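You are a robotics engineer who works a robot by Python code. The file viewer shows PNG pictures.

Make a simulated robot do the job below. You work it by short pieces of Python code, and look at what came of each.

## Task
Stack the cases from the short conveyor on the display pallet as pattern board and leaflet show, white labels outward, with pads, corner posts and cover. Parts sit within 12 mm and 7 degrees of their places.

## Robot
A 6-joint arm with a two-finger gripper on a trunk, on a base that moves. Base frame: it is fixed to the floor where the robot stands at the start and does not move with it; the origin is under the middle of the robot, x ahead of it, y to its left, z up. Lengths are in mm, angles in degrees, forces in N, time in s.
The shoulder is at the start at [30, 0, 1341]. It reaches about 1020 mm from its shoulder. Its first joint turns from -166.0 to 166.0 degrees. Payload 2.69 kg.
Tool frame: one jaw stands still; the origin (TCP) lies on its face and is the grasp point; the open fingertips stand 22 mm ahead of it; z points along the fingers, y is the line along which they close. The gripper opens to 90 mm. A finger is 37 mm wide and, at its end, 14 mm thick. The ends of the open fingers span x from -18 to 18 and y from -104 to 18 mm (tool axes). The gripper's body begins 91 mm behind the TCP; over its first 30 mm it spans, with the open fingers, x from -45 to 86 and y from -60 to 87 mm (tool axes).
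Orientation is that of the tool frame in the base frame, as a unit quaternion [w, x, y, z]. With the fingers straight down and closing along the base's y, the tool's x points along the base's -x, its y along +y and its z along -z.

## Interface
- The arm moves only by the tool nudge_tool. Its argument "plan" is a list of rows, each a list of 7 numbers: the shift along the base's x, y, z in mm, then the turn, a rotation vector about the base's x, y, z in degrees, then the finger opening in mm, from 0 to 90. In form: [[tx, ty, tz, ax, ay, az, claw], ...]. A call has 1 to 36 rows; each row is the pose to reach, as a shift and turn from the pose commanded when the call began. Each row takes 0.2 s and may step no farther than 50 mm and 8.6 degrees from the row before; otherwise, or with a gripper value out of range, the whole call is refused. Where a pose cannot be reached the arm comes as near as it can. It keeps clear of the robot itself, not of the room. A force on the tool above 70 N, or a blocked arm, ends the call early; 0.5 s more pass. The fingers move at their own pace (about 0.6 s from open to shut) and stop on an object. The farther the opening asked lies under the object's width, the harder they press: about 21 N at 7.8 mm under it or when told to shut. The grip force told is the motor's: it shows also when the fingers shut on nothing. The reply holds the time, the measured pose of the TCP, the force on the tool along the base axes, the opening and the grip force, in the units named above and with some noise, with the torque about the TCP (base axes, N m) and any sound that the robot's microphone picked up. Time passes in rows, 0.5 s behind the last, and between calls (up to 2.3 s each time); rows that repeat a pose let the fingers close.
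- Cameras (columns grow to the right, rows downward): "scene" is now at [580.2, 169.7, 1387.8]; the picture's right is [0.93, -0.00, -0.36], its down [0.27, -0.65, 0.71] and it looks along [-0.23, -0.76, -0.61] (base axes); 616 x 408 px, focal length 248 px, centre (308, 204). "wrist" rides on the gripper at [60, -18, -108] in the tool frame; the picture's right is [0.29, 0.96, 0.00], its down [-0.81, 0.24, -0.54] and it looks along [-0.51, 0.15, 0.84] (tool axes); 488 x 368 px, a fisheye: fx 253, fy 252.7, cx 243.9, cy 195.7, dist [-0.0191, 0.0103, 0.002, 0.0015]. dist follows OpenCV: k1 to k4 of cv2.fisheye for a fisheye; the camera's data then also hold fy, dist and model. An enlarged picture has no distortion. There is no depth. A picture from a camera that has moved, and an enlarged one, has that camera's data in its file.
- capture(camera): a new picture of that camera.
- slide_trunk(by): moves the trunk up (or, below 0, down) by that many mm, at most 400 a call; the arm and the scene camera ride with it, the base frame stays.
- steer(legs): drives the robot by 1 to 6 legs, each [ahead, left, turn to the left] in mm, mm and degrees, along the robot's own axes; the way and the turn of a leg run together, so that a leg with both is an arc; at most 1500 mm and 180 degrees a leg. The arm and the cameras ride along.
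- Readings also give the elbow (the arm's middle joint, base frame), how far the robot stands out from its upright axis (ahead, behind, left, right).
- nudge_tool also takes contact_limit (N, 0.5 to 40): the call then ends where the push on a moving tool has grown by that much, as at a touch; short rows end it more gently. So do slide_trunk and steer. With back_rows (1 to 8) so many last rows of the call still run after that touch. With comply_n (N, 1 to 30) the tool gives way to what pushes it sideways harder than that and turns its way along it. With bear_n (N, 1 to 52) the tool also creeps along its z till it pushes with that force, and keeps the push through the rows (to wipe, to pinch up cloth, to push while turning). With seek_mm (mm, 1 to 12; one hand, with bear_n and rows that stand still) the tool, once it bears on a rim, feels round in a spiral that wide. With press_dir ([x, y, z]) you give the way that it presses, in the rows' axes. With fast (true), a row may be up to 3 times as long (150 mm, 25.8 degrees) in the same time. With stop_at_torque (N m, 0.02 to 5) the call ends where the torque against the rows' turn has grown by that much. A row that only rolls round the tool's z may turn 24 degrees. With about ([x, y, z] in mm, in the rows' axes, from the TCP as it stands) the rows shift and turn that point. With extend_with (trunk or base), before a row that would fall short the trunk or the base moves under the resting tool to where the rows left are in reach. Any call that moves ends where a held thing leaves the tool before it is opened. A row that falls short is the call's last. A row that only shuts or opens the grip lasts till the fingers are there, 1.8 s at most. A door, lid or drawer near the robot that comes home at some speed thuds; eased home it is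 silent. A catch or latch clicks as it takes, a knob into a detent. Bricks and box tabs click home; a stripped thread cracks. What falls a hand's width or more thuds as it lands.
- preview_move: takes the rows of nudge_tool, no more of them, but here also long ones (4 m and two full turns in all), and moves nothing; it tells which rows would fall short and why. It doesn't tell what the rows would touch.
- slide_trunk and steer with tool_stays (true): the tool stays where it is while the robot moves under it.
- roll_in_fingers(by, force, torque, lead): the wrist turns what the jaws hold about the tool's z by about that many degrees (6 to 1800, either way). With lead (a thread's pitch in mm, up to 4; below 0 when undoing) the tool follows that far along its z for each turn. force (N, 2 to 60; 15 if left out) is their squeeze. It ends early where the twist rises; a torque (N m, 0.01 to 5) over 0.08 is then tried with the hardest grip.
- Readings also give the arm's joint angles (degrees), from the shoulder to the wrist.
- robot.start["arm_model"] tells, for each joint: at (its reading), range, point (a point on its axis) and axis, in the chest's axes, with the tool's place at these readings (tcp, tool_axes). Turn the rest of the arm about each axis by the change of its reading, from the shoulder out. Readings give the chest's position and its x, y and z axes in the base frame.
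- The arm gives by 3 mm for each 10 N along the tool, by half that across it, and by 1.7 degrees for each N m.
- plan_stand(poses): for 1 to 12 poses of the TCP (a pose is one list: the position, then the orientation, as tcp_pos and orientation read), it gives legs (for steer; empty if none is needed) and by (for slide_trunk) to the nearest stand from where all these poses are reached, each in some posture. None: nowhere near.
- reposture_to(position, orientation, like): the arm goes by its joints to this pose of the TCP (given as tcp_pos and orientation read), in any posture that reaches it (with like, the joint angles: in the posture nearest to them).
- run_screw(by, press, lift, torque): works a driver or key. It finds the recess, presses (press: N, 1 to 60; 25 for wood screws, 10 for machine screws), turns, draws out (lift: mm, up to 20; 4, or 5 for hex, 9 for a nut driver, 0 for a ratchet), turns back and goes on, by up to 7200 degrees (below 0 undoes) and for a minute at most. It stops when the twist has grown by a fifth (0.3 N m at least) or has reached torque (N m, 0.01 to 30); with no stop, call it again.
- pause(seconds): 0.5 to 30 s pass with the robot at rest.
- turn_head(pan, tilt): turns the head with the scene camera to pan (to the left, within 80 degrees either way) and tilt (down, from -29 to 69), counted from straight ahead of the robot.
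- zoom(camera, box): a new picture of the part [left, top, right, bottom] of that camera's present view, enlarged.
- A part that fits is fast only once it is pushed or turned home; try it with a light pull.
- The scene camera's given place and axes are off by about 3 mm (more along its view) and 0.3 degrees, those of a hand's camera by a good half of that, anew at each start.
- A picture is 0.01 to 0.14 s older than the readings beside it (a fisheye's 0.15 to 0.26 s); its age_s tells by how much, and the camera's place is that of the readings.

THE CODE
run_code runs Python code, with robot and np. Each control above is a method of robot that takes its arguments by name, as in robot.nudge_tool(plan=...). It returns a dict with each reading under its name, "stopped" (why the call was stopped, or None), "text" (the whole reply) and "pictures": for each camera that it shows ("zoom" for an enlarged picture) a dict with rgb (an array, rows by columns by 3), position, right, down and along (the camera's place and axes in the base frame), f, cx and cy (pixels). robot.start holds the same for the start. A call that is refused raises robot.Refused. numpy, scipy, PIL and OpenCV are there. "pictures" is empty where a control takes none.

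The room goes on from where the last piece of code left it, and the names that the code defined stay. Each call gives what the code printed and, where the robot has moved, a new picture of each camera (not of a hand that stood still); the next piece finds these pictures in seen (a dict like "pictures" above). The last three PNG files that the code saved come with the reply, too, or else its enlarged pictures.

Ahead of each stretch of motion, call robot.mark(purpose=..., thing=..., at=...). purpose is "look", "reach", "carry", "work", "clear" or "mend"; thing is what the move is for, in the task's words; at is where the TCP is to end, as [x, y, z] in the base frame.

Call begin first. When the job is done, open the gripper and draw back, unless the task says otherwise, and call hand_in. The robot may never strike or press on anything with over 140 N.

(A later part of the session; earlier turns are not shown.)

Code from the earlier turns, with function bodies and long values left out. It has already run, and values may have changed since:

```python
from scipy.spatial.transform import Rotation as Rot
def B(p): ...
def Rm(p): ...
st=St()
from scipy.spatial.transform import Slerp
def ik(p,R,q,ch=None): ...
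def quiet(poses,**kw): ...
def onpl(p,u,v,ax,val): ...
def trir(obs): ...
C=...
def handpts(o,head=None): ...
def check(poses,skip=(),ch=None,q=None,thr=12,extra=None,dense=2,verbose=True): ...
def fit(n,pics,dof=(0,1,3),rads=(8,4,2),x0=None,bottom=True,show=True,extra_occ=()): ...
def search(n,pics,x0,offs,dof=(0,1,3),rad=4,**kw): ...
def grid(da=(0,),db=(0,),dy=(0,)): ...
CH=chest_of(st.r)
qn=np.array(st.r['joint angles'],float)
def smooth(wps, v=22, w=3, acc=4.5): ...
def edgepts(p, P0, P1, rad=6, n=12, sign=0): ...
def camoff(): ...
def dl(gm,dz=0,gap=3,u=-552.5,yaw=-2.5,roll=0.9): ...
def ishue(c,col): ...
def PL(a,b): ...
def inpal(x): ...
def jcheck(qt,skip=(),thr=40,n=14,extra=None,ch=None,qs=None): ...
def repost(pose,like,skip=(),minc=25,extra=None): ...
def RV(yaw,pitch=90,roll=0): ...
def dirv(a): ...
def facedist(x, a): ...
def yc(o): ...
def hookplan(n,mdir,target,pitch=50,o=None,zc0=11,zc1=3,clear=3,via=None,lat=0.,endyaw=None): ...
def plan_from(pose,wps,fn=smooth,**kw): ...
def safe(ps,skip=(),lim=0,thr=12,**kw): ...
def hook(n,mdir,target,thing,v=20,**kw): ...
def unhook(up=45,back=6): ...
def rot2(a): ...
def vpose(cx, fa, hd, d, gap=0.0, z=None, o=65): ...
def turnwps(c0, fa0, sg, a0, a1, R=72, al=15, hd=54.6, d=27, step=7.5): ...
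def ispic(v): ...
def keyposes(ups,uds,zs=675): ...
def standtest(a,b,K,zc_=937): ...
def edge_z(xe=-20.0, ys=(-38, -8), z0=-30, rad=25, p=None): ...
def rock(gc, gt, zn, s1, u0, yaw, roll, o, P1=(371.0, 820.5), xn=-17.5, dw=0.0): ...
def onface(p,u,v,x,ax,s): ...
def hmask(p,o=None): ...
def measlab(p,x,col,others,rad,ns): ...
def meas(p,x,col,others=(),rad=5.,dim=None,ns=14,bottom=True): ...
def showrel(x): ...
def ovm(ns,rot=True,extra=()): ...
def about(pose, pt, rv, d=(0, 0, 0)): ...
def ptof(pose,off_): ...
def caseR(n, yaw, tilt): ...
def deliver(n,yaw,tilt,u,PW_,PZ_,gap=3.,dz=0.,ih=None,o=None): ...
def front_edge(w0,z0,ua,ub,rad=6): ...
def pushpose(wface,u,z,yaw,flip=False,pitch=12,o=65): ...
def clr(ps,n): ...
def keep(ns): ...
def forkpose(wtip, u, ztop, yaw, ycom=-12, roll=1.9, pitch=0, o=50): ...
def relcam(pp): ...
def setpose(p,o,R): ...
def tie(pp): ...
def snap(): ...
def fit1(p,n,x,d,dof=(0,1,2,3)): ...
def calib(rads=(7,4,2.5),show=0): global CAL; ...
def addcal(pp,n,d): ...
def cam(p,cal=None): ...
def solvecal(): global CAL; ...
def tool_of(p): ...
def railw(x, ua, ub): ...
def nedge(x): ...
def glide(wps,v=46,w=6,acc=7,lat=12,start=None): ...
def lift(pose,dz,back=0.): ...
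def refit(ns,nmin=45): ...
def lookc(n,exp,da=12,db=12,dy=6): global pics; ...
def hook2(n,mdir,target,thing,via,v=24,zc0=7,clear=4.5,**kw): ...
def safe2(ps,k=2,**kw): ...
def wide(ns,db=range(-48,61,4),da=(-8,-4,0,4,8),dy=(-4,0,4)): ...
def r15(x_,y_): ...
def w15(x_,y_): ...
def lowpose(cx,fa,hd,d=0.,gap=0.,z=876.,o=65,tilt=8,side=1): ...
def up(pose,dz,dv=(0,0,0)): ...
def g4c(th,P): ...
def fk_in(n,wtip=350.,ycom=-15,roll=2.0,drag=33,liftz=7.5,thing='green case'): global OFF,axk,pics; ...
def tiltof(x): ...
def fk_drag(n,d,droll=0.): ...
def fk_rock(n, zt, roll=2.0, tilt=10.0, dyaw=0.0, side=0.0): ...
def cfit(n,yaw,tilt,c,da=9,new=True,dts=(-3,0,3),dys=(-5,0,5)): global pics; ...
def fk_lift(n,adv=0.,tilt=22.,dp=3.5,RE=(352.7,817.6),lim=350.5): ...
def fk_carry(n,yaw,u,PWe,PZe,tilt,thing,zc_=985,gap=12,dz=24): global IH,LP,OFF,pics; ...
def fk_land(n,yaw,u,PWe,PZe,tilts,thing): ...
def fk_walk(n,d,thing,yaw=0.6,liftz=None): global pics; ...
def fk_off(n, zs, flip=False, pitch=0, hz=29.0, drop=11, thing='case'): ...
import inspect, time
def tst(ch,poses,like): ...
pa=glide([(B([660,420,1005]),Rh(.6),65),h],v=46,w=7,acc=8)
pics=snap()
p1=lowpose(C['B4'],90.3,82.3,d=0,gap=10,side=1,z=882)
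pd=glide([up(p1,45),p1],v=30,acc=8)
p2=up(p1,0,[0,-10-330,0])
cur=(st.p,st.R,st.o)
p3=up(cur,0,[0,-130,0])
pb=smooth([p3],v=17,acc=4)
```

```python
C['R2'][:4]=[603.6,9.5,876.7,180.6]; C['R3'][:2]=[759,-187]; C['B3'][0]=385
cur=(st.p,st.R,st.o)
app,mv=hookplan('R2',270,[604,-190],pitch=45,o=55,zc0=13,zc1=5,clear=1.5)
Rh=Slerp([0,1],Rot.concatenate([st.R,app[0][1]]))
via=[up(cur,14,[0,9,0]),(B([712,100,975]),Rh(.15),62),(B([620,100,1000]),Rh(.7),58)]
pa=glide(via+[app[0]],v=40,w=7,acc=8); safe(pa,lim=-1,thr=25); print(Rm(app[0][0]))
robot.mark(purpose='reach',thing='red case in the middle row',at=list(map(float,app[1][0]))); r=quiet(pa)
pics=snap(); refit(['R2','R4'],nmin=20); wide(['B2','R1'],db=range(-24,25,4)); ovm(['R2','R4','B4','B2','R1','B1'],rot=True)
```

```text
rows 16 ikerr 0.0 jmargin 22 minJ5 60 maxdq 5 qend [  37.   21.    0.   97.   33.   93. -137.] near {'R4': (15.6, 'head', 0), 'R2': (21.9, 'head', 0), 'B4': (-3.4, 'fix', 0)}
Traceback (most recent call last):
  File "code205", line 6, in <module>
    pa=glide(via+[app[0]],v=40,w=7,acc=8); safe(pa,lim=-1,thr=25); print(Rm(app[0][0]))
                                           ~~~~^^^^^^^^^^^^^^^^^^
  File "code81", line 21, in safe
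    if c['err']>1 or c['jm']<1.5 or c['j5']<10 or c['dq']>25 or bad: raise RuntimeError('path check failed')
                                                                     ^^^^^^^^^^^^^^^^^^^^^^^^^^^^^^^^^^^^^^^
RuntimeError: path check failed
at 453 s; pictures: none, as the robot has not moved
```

```python
safe2(pa,2,thr=25); print(Rm(app[0][0]))
robot.mark(purpose='reach',thing='red case in the middle row',at=list(map(float,app[1][0]))); r=quiet(pa)
pics=snap(); refit(['R2','R4'],nmin=20); wide(['B2','R1'],db=range(-24,25,4)); ovm(['R2','R4','B4','B2','R1','B1'],rot=True)
```

```text
rows 14 ikerr 0.0 jmargin 22 minJ5 64 maxdq 5 qend [  37.   21.    0.   97.   33.   93. -137.] near {'R4': (24.9, 'fix', 13), 'R2': (24.5, 'fix', 13), 'B4': (9.9, 'fix', 0)}
[575.3  94.8 988.1]
tcp [575.6  94.5 988.9] cmd [575.3  94.8 988.1] F [ 0.8 -0.6 -0.1] T [-5. -8.  0.] o 55.2 g 0.0 
R2 [603.6  12.9 180.5] 48 | R4 [596.1 194.5  -0.1] 78 | 
B2 [418.5  88.9 876.7   0.7   0.    0. ] n [5, 22] med 0.09 inl 0.97
R1 [452.  225.3 876.7 -90.6   0.    0. ] n [39, 19] med 0.21 inl 0.98
at 457 s; pictures: scene, wrist, a.png, b.png
```

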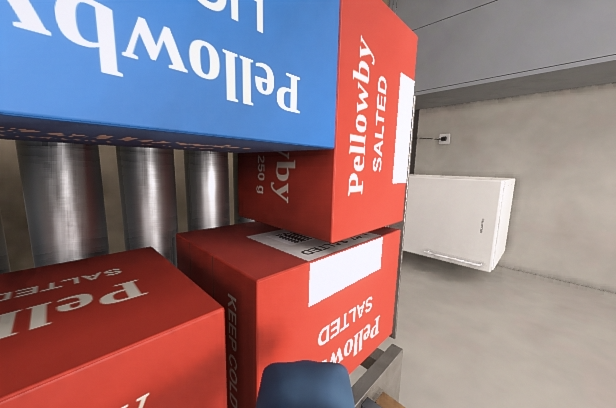

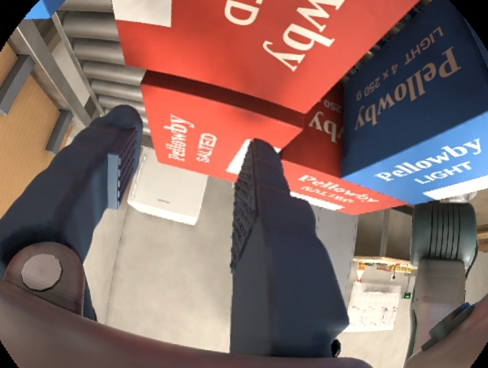

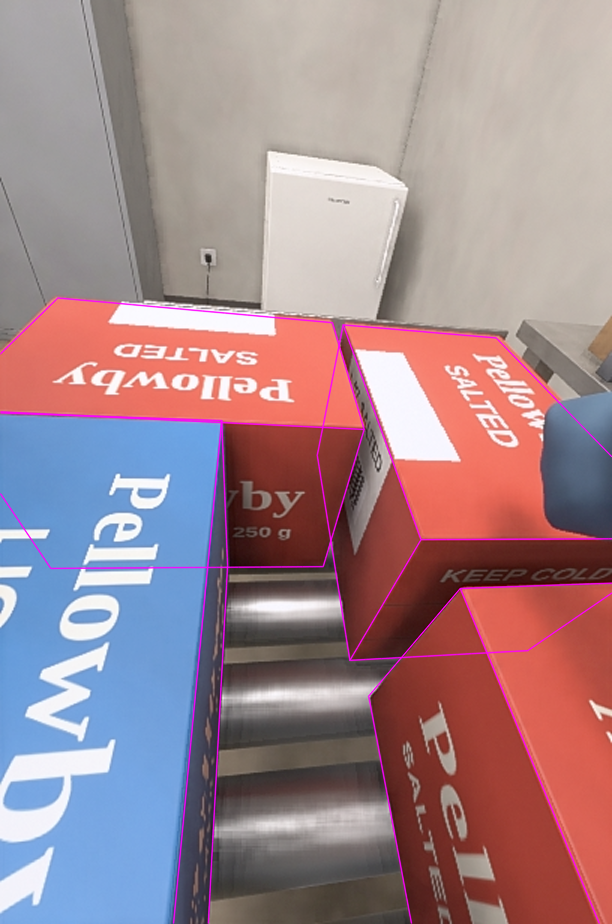

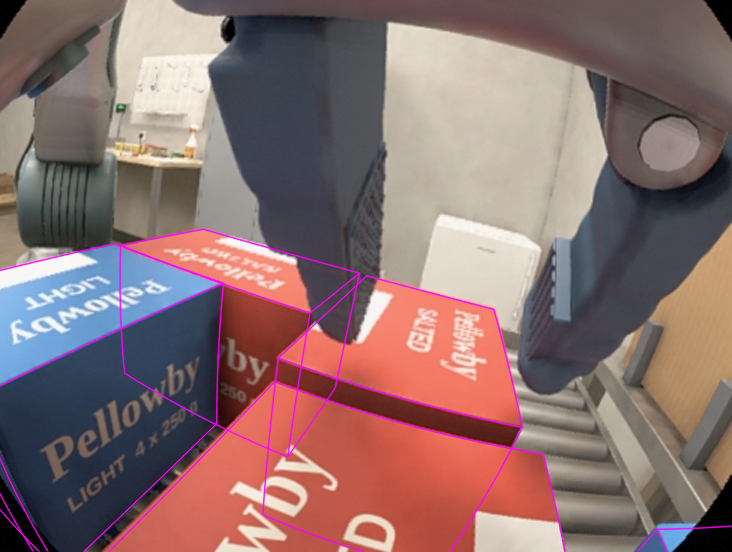

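```python
OFF=camoff(); print(OFF); C['B1'][1]=-49; C['B3'][1]=-187
app,mv=hookplan('R2',270,[625,-187],pitch=45,o=55,zc0=13,zc1=5,clear=1.5,endyaw=90)
app=[up(p,0,OFF*[1,1,0]) for p in app]; mv=[up(p,0,OFF*[1,1,0]) for p in mv]
pa=smooth([app[1]],v=12,acc=4); pb=plan_from(pa[-1],mv,v=20,acc=3.5); print(clr(pa,'R4'),clr(pa,'R2')); safe(pa+pb,skip=('R2','R4'),thr=20)
r=quiet(pa); assert np.linalg.norm(r['force'])<8
robot.mark(purpose='carry',thing='red case to the end stop',at=list(map(float,pb[-1][0]))); r=quiet(pb)
lookc('R2',[625,-187,180],da=16,db=12,dy=6); wide(['B1','B2','B4'],db=range(-24,25,4)); refit(['R4','B3'],nmin=25); ovm(['R2','R4','B4','B2','R1','B1','B3'],rot=True)
```

```text
[ 0.6  0.2 -0.3]
[26, 21, 14, 10, 6, 4] [22, 17, 9, 5, 2, 2]
rows 22 ikerr 0.0 jmargin 8 minJ5 89 maxdq 4 qend [  48.   44.    0.   64.   28.  107. -141.] near {}
tcp [576.4  97.5 956.6] cmd [576.1  98.5 956.1] F [-0.8 -1.2  4.4] T [31. -8. 10.] o 55.2 g 0.1 
tcp [598.8 -96.5 952.8] cmd [598.2 -99.5 950.4] F [-1.6 10.  13.4] T [102.  65.   0.] o 55.2 g 0.1 
R2 [ 623.6 -183.   876.7  179.     0.     0. ] n [22, 20] med 0.22 inl 1.0
B1 [411.  -51.4 876.7  90.5   0.    0. ] n [37, 32] med 0.28 inl 0.99
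B2 [418.7  91.9 876.7   0.6   0.    0. ] n [15, 7] med 0.08 inl 0.96
B4 [759.9 -19.9 876.7  -0.3   0.    0. ] n [23, 5] med 0.08 inl 1.0
R4 [598.4 197.5  -0.1] 98 | B3 [ 384.2 -189.   178.3] 31 |
at 462 s; pictures: scene, wrist, a.png, b.png
```

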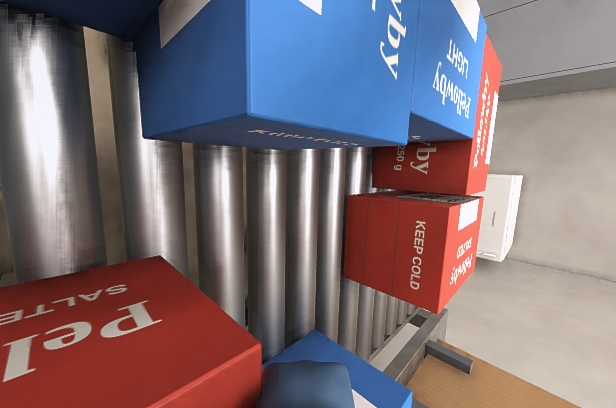

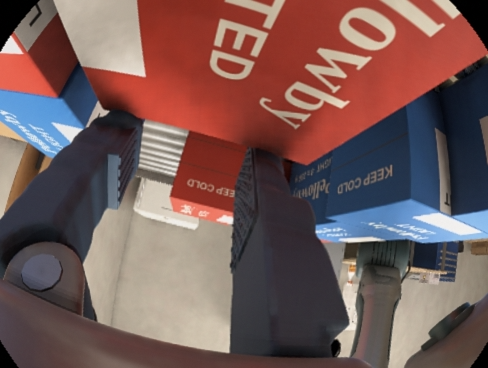

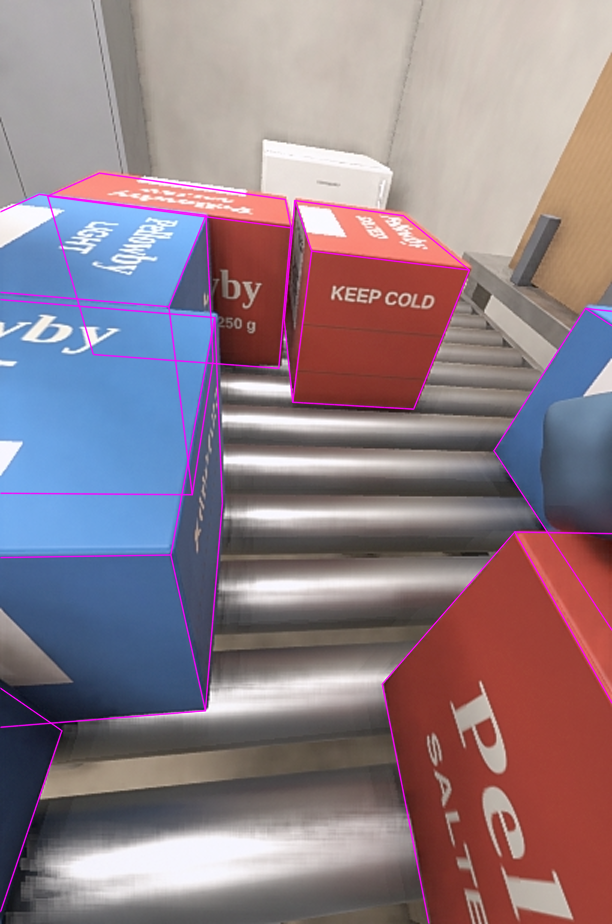

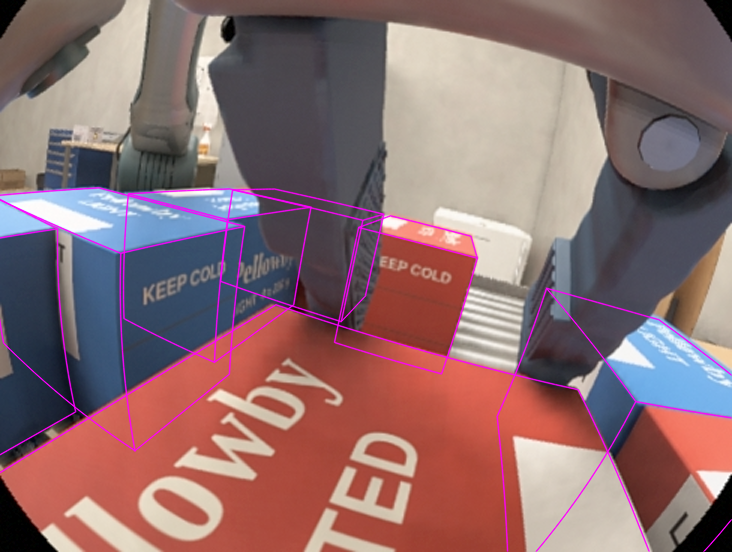

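```python
keep(['R2','B1','B2','B4','R4'])
cur=(st.p,st.R,st.o); e=up(cur,0,[0,-5,0]); p0=smooth([e],v=5,acc=3); C['R2'][1]-=5
def stageplan(n,cw,pitch=55,**kw):
    x=C[n]; y0=(x[3]+45)%90-45
    app,mv=hookplan(n,180,[cw,x[1]],pitch=pitch,zc0=7,zc1=4,clear=4.5,**kw)
    return [up(p,0,OFF*[1,1,0]) for p in app],[up(p,0,OFF*[1,1,0]) for p in mv]
app,mv=stageplan('B1',374.5)
Rh=Slerp([0,1],Rot.concatenate([st.R,app[0][1]]))
pa=plan_from(p0[-1],[up(e,10,[0,10,0]),(B([585,-70,985]),Rh(.3),55),(B([525,-35,995]),Rh(.85),55),app[0]],fn=glide,v=40,w=7,acc=8)
check(pa,thr=20); print(clr(pa,'R2'))
pb=plan_from(pa[-1],[app[1]],v=12,acc=4); pc=plan_from(pb[-1],mv,v=9,acc=3); c_=check(pa+pb+pc,thr=20,skip=('B1','R2'))
for pit in (55,62):
    app2,mv2=stageplan('B2',383,pitch=pit); pd=plan_from(pc[-1],[up(pc[-1],10,[9,0,0]),up(pc[-1],38,[22,25,0]),app2[0],app2[1]]+mv2,fn=glide,v=25,acc=6); check(pd,thr=20,skip=('B1','B2'),ch=CH,q=c_['q'])
```

```text
rows 19 ikerr 0.0 jmargin 7 minJ5 44 maxdq 5 qend [ 51.  -4.   0. 127.  42.  44. -82.] near {'R2': (-1.9, 'fix', 0)}
[-1, 8, 14, 18, 21, 22, 23, 24, 26, 27, 29, 30, 32, 40, 50, 54, 56, 57, 58]
rows 33 ikerr 0.0 jmargin 7 minJ5 40 maxdq 5 qend [ 57.  -5.   0. 133.  47.  42. -93.] near {'B2': (16.1, 'fix', 28)}
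rows 21 ikerr 0.0 jmargin -2 minJ5 30 maxdq 4 qend [ 38. -24.   0. 149.  41.  34. -71.] near {}
rows 21 ikerr 0.0 jmargin 2 minJ5 34 maxdq 6 qend [ 34. -22.   0. 145.  27.  37. -55.] near {}
at 462 s; pictures: none, as the robot has not moved
```

```python
r=quiet(p0)
robot.mark(purpose='reach',thing='lengthwise blue case',at=list(map(float,app[1][0]))); r=quiet(pa)
pics=snap(); refit(['B1','B2','R2','B4','B3'],nmin=20); OFF=camoff(); print(OFF)
app,mv=stageplan('B1',376)
pb=smooth([app[1]],v=12,acc=4); pc=plan_from(pb[-1],mv,v=9,acc=3); safe(pb+pc,thr=20,skip=('B1',))
robot.mark(purpose='carry',thing='blue case out over the rail',at=list(map(float,pc[-1][0]))); r=quiet(pb+pc)
lookc('B1',[377,C['B1'][1],90],da=8,db=8,dy=3); refit(['B2','B3'],nmin=20); ovm(['R2','R4','B4','B2','R1','B1','B3'],rot=False)
```

```text
tcp [ 599.9 -100.9  953.4] cmd [ 598.2 -104.5  950.4] F [-1.2  8.4 12.3] T [135. 115. 100.] o 55.2 g 0.1 
tcp [507.6 -20.7 981.3] cmd [507.  -22.8 982.4] F [-0.4  0.3  0. ] T [ 25.  20. -20.] o 55.2 g 0.0 
B1 [411.4 -56.3  91.5] 37 | B2 [418.9  35.4   0.1] 20 | R2 [ 623.6 -192.1  180. ] 90 | B4 [757.2 -30.1   1.2] 59 | B3 not seen

[-0.9 -1.4 -0.6]
rows 14 ikerr 0.0 jmargin 15 minJ5 41 maxdq 2 qend [ 58.  -4.   0. 132.  47.  43. -93.] near {'B2': (-9.3, 'fix', 13), 'B3': (15.2, 'mov', 13)}
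Traceback (most recent call last):
  File "code209", line 5, in <module>
    pb=smooth([app[1]],v=12,acc=4); pc=plan_from(pb[-1],mv,v=9,acc=3); safe(pb+pc,thr=20,skip=('B1',))
                                                                       ~~~~^^^^^^^^^^^^^^^^^^^^^^^^^^^
  File "code81", line 21, in safe
    if c['err']>1 or c['jm']<1.5 or c['j5']<10 or c['dq']>25 or bad: raise RuntimeError('path check failed')
                                                                     ^^^^^^^^^^^^^^^^^^^^^^^^^^^^^^^^^^^^^^^
RuntimeError: path check failed
at 467 s; pictures: scene, wrist
```

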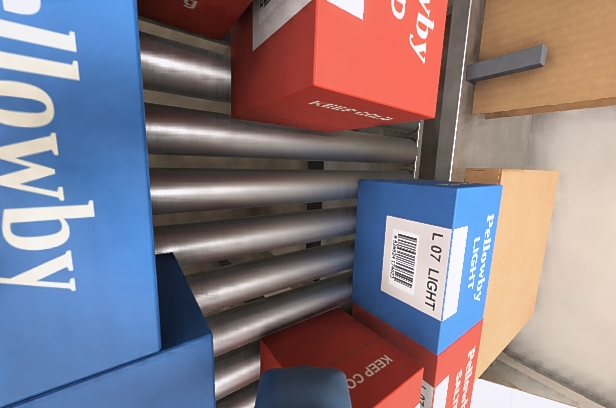

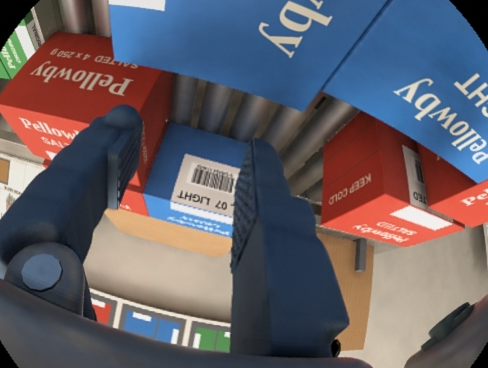

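```python
C['B2'][1]=84; C['B3'][1]=-193; C['R3'][1]=-194; C['R1'][1]=222
safe(pb+pc,thr=20,skip=('B1',))
robot.mark(purpose='carry',thing='blue case out over the rail',at=list(map(float,pc[-1][0]))); r=quiet(pb+pc)
lookc('B1',[377,C['B1'][1],90],da=8,db=8,dy=3); print(fit('B2',pics,rads=(6,3,2),show=False)); ovm(['R2','R4','B4','B2','R1','B1','B3'],rot=False)
```

```text
rows 14 ikerr 0.0 jmargin 15 minJ5 41 maxdq 2 qend [ 58.  -4.   0. 132.  47.  43. -93.] near {'B2': (13.4, 'fix', 9), 'B3': (18.0, 'mov', 13)}
tcp [467.5 -28.8 950.9] cmd [465.5 -30.2 947.9] F [9.  3.6 8.5] T [  89.  -46. -120.] o 55.2 g 0.0 
B1 [378.1 -55.3 876.7  90.8   0.    0. ] n [1, 19] med 0.15 inl 1.0
[418.8  82.7 876.7   1.2   0.    0. ]
at 470 s; pictures: scene, wrist, a.png, b.png
```

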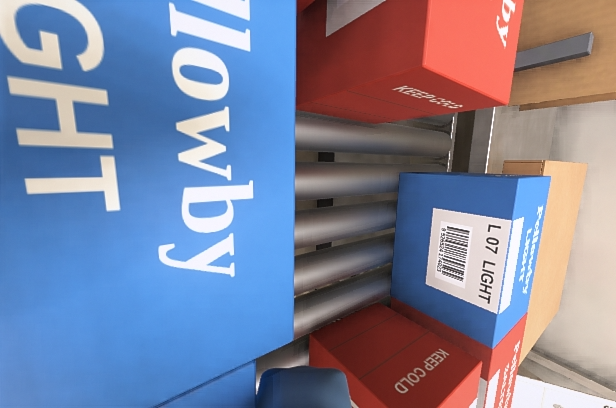

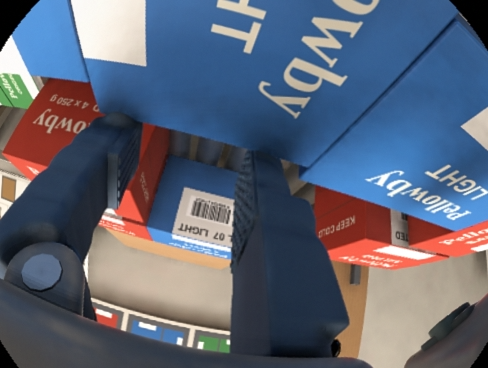

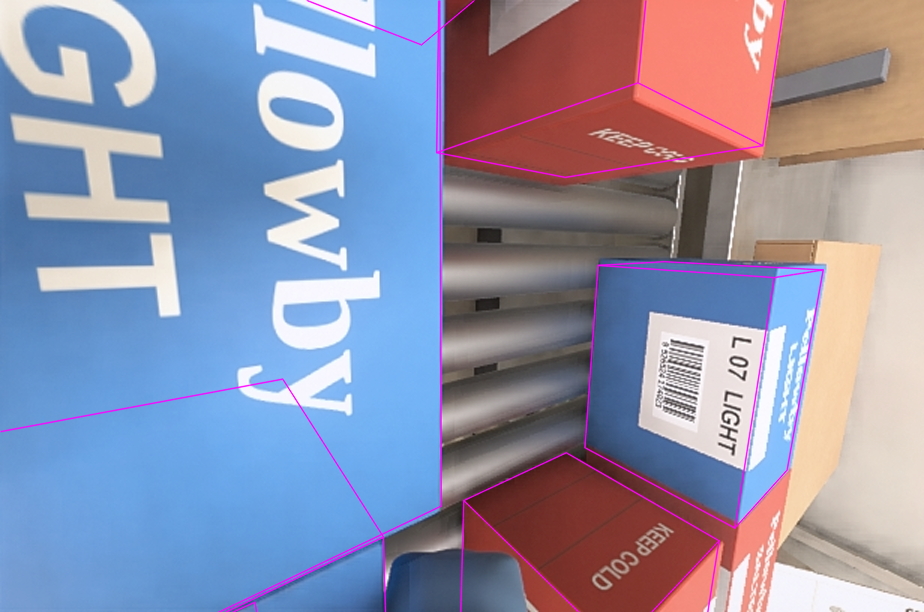

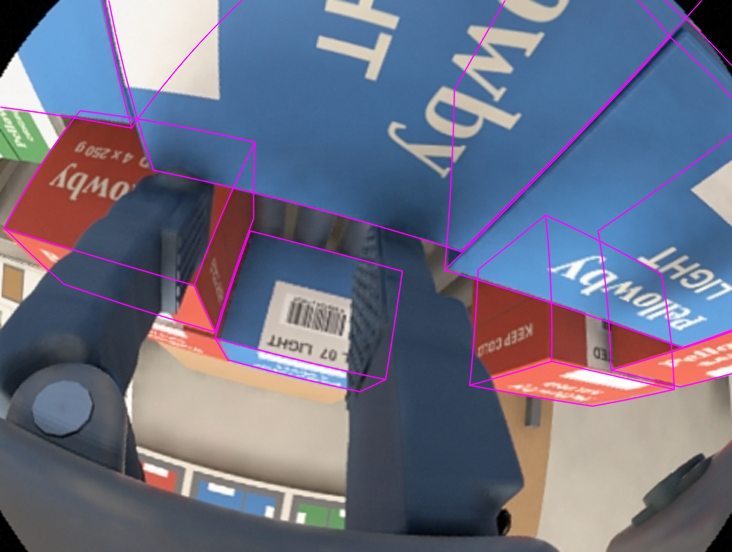

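```python
print(fit('B3',pics,rads=(6,3,2),show=False)); C['B3'][1]=-193
cur=(st.p,st.R,st.o); e=up(cur,0,[-4,0,0]); p0=smooth([e],v=4,acc=3); C['B1'][0]-=4
app,mv=stageplan('B2',385,pitch=63); mv=[up(mv[0],0,[0,4,0]),up(mv[1],0,[0,6,0])]
Rh=Slerp([0,1],Rot.concatenate([st.R,app[0][1]]))
pa=plan_from(p0[-1],[up(e,9,[10,0,0]),(up(e,30,[22,35,0])[0],Rh(.4),58),up(app[0],-5,[0,-12,0]),app[1]],fn=glide,v=28,acc=7); pc=plan_from(pa[-1],mv,v=9,acc=3)
safe(p0+pa+pc,thr=20,skip=('B1','B2')); print(clr(pa,'B1'),clr(pa,'B2'))
r=quiet(p0)
robot.mark(purpose='reach',thing='blue case with its label to the front',at=list(map(float,pa[-1][0]))); r=quiet(pa)
robot.mark(purpose='carry',thing='blue case out over the rail',at=list(map(float,pc[-1][0]))); r=quiet(pc)
lookc('B2',[386,88,0],da=8,db=8,dy=3); refit(['B1','R1','R4','B4','R2'],nmin=20); ovm(['R2','R4','B4','B2','R1','B1','B3'],rot=False)
```

```text
[ 385.  -193.8  876.7  179.9    0.     0. ]
rows 24 ikerr 0.0 jmargin 3 minJ5 36 maxdq 6 qend [ 34. -21.   0. 144.  26.  37. -55.] near {'B3': (16.0, 'mov', 2)}
[-1, 7, 16, 26, 32, 34, 35, 36, 41, 43, 43, 43, 43] [14, 15, 13, 11, 16, 17, 17, 17, 16, 13, 9, 3, 3]
tcp [463.9 -28.6 952.4] cmd [461.5 -30.2 947.9] F [8.5 2.2 9.6] T [144.   1. -60.] o 55.2 g 0.0 
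tcp [487.8 116.7 948.7] cmd [487.1 115.7 948.9] F [ 0.6  0.3 -0.1] T [ 14.   3. -10.] o 65.2 g 0.1 
tcp [449.9 121.  948.7] cmd [448.3 120.3 946.2] F [5.7 0.3 6.4] T [-42.  27.  90.] o 65.6 g 0.2 
B2 [387.3  84.7 876.7   1.7   0.    0. ] n [2, 21] med 0.27 inl 0.88
R1 [450.5 223.  -90.1] 33 | R4 [594.9 194.1   0.3] 57 | B4 [757.6 -26.3   0.6] 93 |
at 476 s; pictures: scene, wrist, a.png, b.png
```

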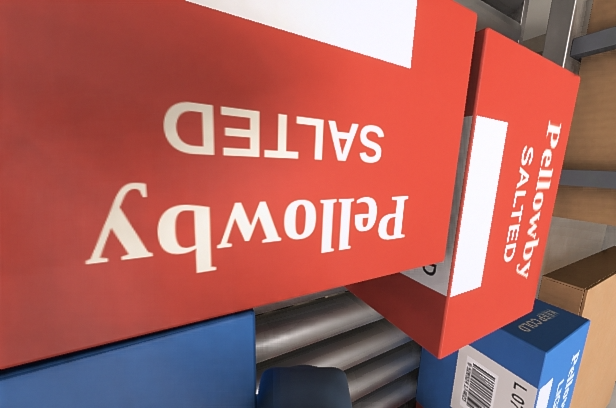

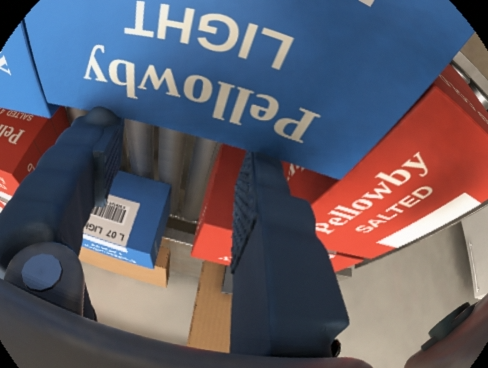

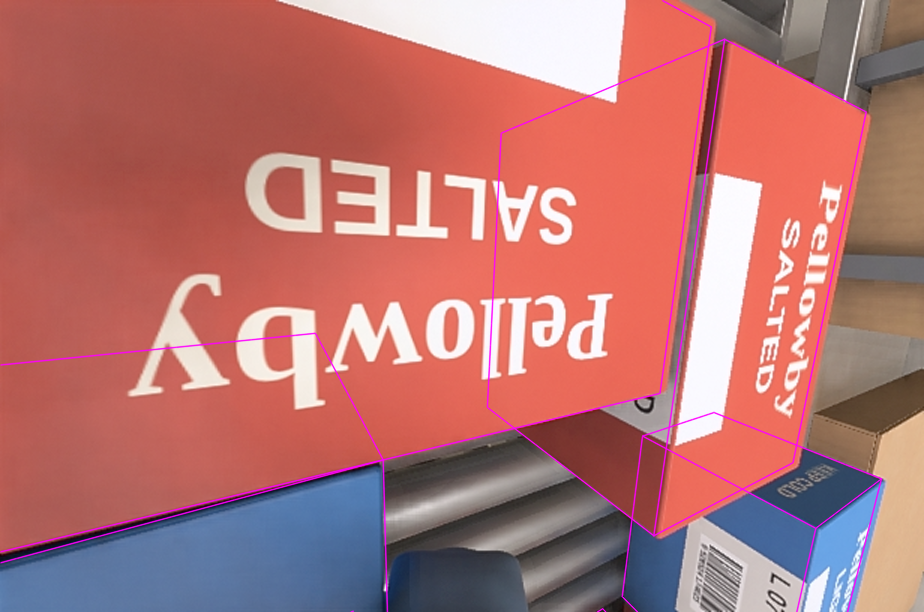

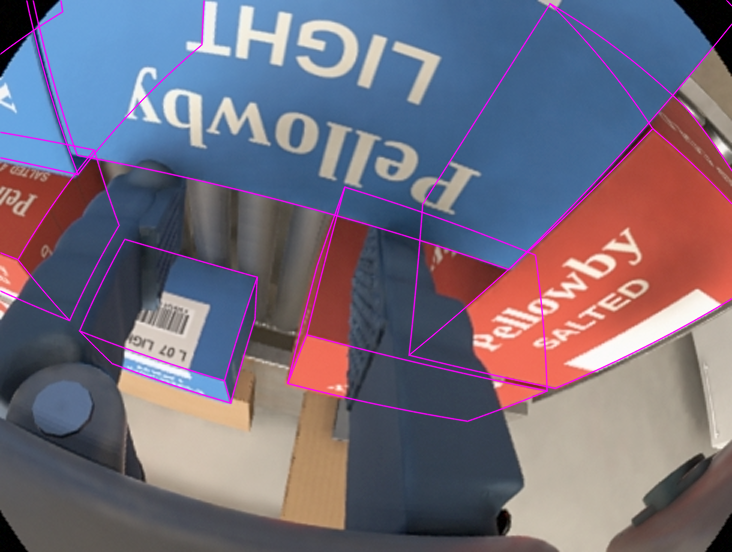

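```python
cur=(st.p,st.R,st.o); e=up(cur,0,[-4,0,0]); p0=smooth([e],v=4,acc=3); C['B2'][0]-=4
C['R2'][:4]=[623.6,-192,876.7,180]
app,mv=hookplan('B4',180,[590,-22],pitch=57,zc0=7,zc1=3,clear=4.5); mv[0]=up(mv[0],0,[0,2,0])
pa=plan_from(p0[-1],[up(e,9,[10,0,0]),up(e,42,[60,-15,0]),up(app[0],14,[-70,15,0]),app[0]],fn=glide,v=44,acc=8)
pb=plan_from(pa[-1],[app[1]],v=12,acc=4); pc=plan_from(pb[-1],mv,v=20,acc=4); c_=check(pa+pb+pc,thr=20,skip=('B4','B2')); print(clr(pa,'B4'))
def turnposes(P,ths,d=20,slip=0.,z=876.,mir=-1):
    out=[]
    for th in ths:
        Pp=np.array(P)+[-slip*abs(th)/90,0]
        c=Pp-rot2(th)@np.array([54.5,82.25*mir]); out.append((c,lowpose(c,180+th,54.6,d=d*mir,gap=0,side=-1,z=z)))
    return out
for d in (20,10):
    T=turnposes([644,-110],np.arange(0,-91,-10),d=d,slip=10); ps=[t[1] for t in T]
    check(ps,thr=20,skip=('B4',),ch=CH,q=ik(ps[0][0],ps[0][1],c_['q'])[0]); print(d,clr(ps,'R4'),[Rm(p[0])[:2].round().tolist() for p in ps[::3]])
```

```text
rows 36 ikerr 0.0 jmargin 3 minJ5 32 maxdq 7 qend [ 32.  10.   0. 115.  36.  32. -62.] near {'cover': (19.7, 'fix', 21)}
[228, 220, 207, 190, 171, 145, 114, 79, 53, 33, 32, 31, 26, 22, 21, 22]
rows 10 ikerr 0.0 jmargin 23 minJ5 42 maxdq 17 qend [17. 38.  0. 74. -9. 66. 77.] near {'pads': (7.8, 'head', 8), 'R1': (7.8, 'head', 1), 'R4': (3.4, 'fix', 4)}
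20 [21, 15, 8, 7, 3, 15, 34, 34, 50, 81] [[516.0, 24.0], [597.0, 69.0], [690.0, 67.0], [768.0, 16.0]]
rows 10 ikerr 0.0 jmargin 24 minJ5 43 maxdq 17 qend [18. 37.  0. 77. -9. 64. 77.] near {'pads': (17.6, 'head', 8), 'R1': (8.1, 'head', 2), 'R4': (7.8, 'head', 2)}
10 [21, 15, 8, 8, 9, 11, 34, 34, 43, 74] [[516.0, 14.0], [592.0, 61.0], [681.0, 62.0], [758.0, 16.0]]
at 476 s; pictures: none, as the robot has not moved
```

```python
r=quiet(p0)
robot.mark(purpose='reach',thing='last blue case in the back row',at=list(map(float,app[1][0]))); r=quiet(pa)
pics=snap(); refit(['B4','R3'],nmin=20); OFF=camoff(); print(OFF); PB4=list(pics); ovm(['B4','R3','R2'],rot=False)
```

```text
tcp [447.2 120.2 949. ] cmd [444.3 120.3 946.2] F [6.7 1.7 9.4] T [-20.  61.  70.] o 65.1 g 0.1 
tcp [827.1   8.2 981.1] cmd [825.6   7.4 982. ] F [ 0.2  1.4 -0.2] T [ -8. -31.  20.] o 65.1 g 0.0 
B4 [756.6 -24.7   0.9] 62 | 
[-1.3 -0.2 -0.2]
at 481 s; pictures: scene, wrist, a.png, b.png
```

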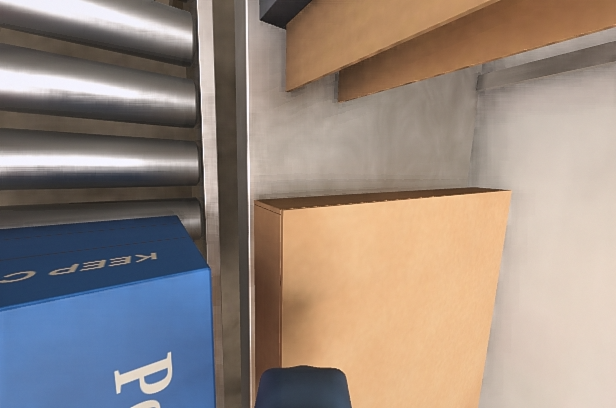

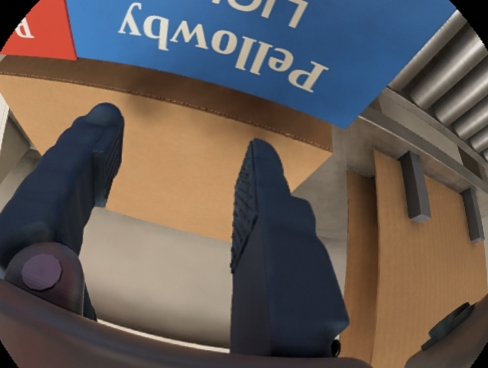

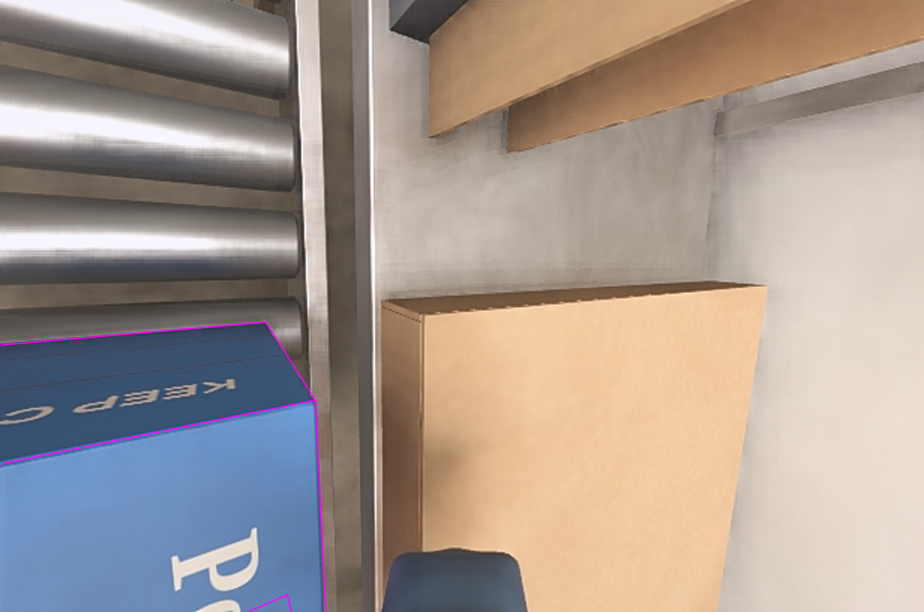

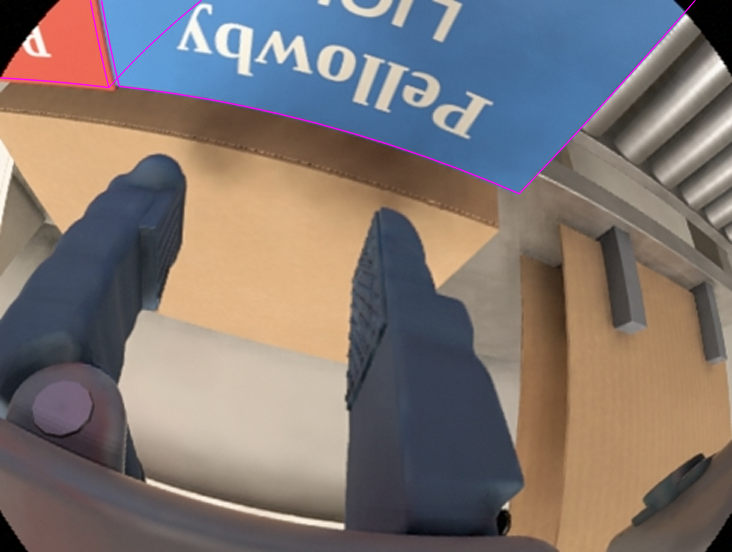

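```python
z1=robot.zoom(camera='scene',box=[250,0,430,120])['pictures']['zoom']
z2=robot.zoom(camera='scene',box=[230,170,380,270])['pictures']['zoom']
z3=robot.zoom(camera='wrist',box=[320,120,488,368])['pictures']['zoom']
ZP=[z1,z2,z3]
from PIL import Image
for i,z in enumerate(ZP): Image.fromarray(z['rgb']).save(f'z{i}.png'); print(z['rgb'].shape)
```

```text
(408, 616, 3)
(408, 616, 3)
(488, 488, 3)
at 481 s; pictures: z0.png, z1.png, z2.png
```

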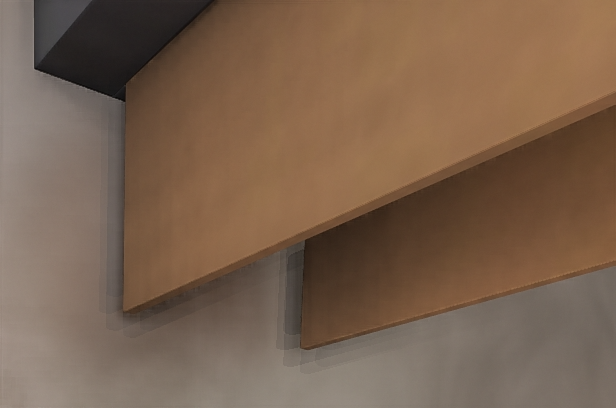

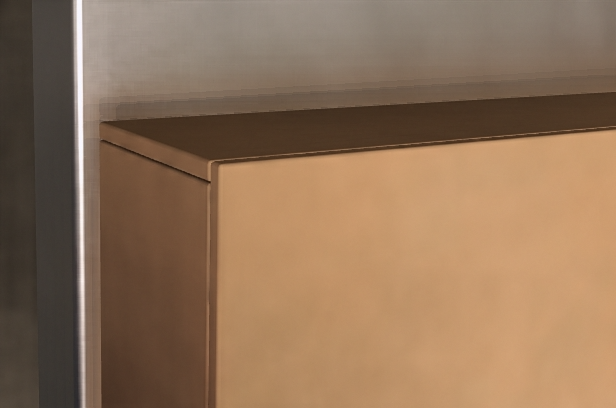

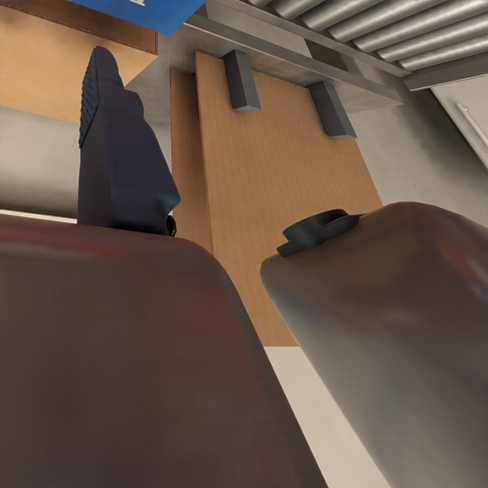

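```python
s,w=PB4
print('pad1 corner',trir([(s,430/1.5,137/1.5),(w,561/1.5,224/1.5)]), onpl(s,430/1.5,137/1.5,2,861))
print('pad2 corner',trir([(s,507/1.5,153/1.5),(w,522/1.5,254/1.5)]), onpl(s,507/1.5,153/1.5,2,861))
for u,v in [(124,311),(131,313),(610,96),(610,107),(302,348),(610,263),(34,68),(124,100)]: print((u,v),onpl(z1,u,v,2,861).round(1),onpl(z1,u,v,1,150).round(1))
print('cover',trir([(s,423/1.5,316/1.5),(w,498/1.5,230/1.5)]))
print(onpl(s,383/1.5,300/1.5,2,861), onpl(s,768/1.5,286/1.5,2,921))
print(onpl(z2,100,122,2,861),onpl(z2,100,141,2,861),onpl(z2,211,161,0,851),onpl(z2,211,181,0,851))
```

```text
pad1 corner (array([881.3, 154.2, 865. ]), [array([-0.5, -0.4]), array([-0.3,  0.2])]) [883.9 155.2 861. ]
pad2 corner (array([932.1, 154.7, 863.9]), [array([-0.1, -0.1]), array([-0.1,  0.1])]) [934.6 155.5 861. ]
(124, 311) [884.1 154.9 861. ] [875.4 150.  877.2]
(131, 313) [885.8 154.8 861. ] [877.2 150.  876.9]
(610, 96) [1056.9  250.3  861. ] [877.1 150.  979.9]
(610, 107) [1057.5  247.3  861. ] [879.1 150.  978.7]
(302, 348) [935.9 155.2 861. ] [921.8 150.  878. ]
(610, 263) [1066.3  202.5  861. ] [922.9 150.  952.7]
(34, 68) [862.6 197.3 861. ] [826.6 150.  948. ]
(124, 100) [883.1 197.5 861. ] [837.  150.  948.2]
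cover (array([850.8,  75.9, 920.6]), [array([0.8, 0.4]), array([ 0.5, -0.4])])
[858.8  73.2 861. ] [1172.1   77.   921. ]
[858.6  73.  861. ] [858.6  69.4 861. ] [851.   76.4 920. ] [851.   73.7 920.1]
at 481 s; pictures: none, as the robot has not moved
```

```python
app,mv=hookplan('B4',180,[583,-22],pitch=57,zc0=7,zc1=3,clear=4.5); app=[up(p,0,OFF*[1,1,0]) for p in app]; mv=[up(p,0,OFF*[1,1,0]) for p in mv]; mv[0]=up(mv[0],0,[0,2.5,0])
pb=smooth([app[1]],v=12,acc=4); pc=plan_from(pb[-1],mv,v=19,acc=3.5); safe(pb+pc,thr=20,skip=('B4',))
robot.mark(purpose='carry',thing='blue case to the middle row',at=list(map(float,pc[-1][0]))); r=quiet(pb+pc)
lookc('B4',[585,-22,0],da=8,db=8,dy=3); refit(['R2','R4'],nmin=25); ovm(['R2','R4','B4','R3'],rot=False)
```

```text
rows 21 ikerr 0.0 jmargin 30 minJ5 31 maxdq 3 qend [ 33.   9.   0. 117.  37.  32. -63.] near {}
tcp [647.9  11.9 948.3] cmd [645.2  10.9 946.7] F [6.2 0.4 5.4] T [117.  -4. 170.] o 65.1 g 0.0 
B4 [583.8 -24.9 876.7   1.8   0.    0. ] n [29, 22] med 0.18 inl 0.98
R4 [594.4 193.6   0.1] 45 |
at 485 s; pictures: scene, wrist, a.png, b.png
```

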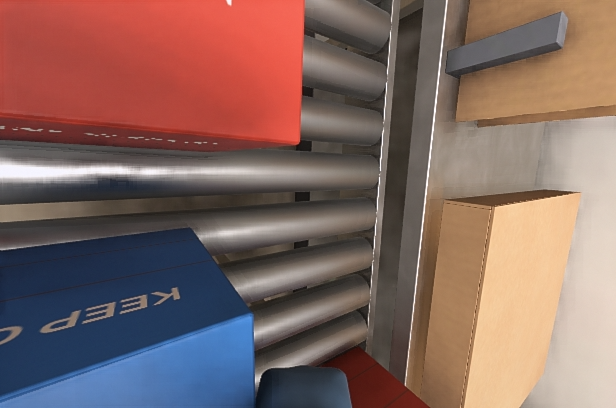

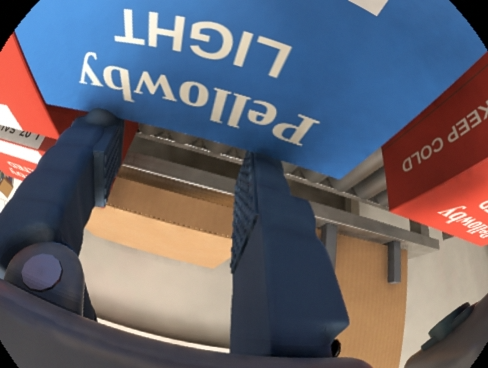

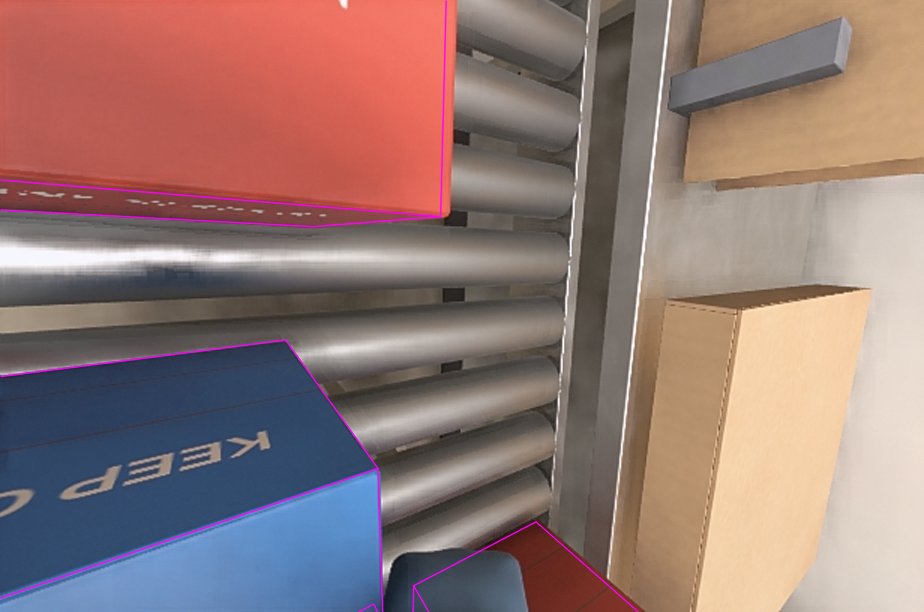

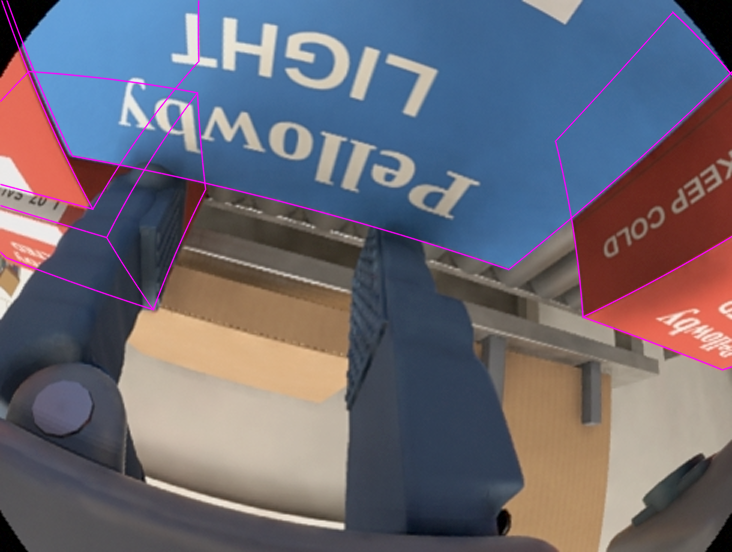

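```python
PB5=list(pics); OFF=camoff(); x=C['B4']; cur=(st.p,st.R,st.o); print(OFF)
p1=lowpose(x,180+x[3],54.6,d=-13,gap=8,side=-1)
Rh=Slerp([0,1],Rot.concatenate([st.R,p1[1]]))
pa=glide([up(cur,10,[9,0,0]),(B([625,12,985]),Rh(.3),65),(up(p1,85,[22,0,0])[0],Rh(.9),65),up(p1,45,[-2,0,0]),p1],v=36,acc=8); safe2(pa,1,thr=20,lim=2); print(clr(pa,'B4'))
P0=x[:2]+rot2(x[3])@np.array([54.5,-82.25]); print(P0)
T=turnposes([P0[0],-109],[-8,-20,-32,-44,-56,-68,-79,-89.5],d=13,slip=12); ps=[lowpose(x,180+x[3],54.6,d=-13,gap=-1,side=-1)]+[t[1] for t in T]
pb=plan_from(pa[-1],ps,v=13,w=3.6,acc=4); safe(pa[2:]+pb,skip=('B4',),thr=20,lim=3,ch=CH,q=ik(pa[2][0],pa[2][1],qn)[0]); print(len(pb))
robot.mark(purpose='reach',thing='last blue case',at=list(map(float,p1[0]))); r=quiet(pa)
robot.mark(purpose='work',thing='turn the blue case label to the left',at=list(map(float,pb[-1][0]))); r=quiet(pb+[pb[-1]])
lookc('B4',[T[-1][0][0],T[-1][0][1],-90],da=24,db=12,dy=9); ovm(['R2','R4','B4','R3'],rot=False)
```

```text
[-2.5 -0.8 -2.3]
rows 15 ikerr 0.0 jmargin 21 minJ5 33 maxdq 5 qend [ 36.   5.   0. 126.   7.  43. -42.] near {'B1': (18.6, 'mov', 14), 'R4': (19.8, 'head', 14), 'B2': (10.4, 'head', 14), 'B4': (2.9, 'fix', 10)}
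[3, 11, 13, 15, 23, 23, 22, 19, 17, 16, 8, 5, 7, 6, 5, 5]
[ 640.9 -105.4]
rows 44 ikerr 0.0 jmargin 21 minJ5 35 maxdq 6 qend [17. 36.  0. 78. -9. 64. 76.] near {'pads': (13.6, 'head', 38), 'R1': (6.2, 'head', 19), 'B1': (18.6, 'mov', 13), 'R4': (5.4, 'fix', 29), 'B2': (10.4, 'head', 13)}
30
tcp [497.2  17.2 887.3] cmd [499.   17.7 888.2] F [0.1 0.5 0.5] T [-16. -25. -10.] o 65.1 g 0.0 
tcp [754.2  23.9 887.8] cmd [753.6  18.6 888.2] F [-3.4  8.5  2.8] T [ 93. 106. -30.] o 65.1 g 0.0 
B4 [705.6 -51.7 876.7 -89.5   0.    0. ] n [21, 17] med 0.21 inl 0.98
at 495 s; pictures: scene, wrist, a.png, b.png
```

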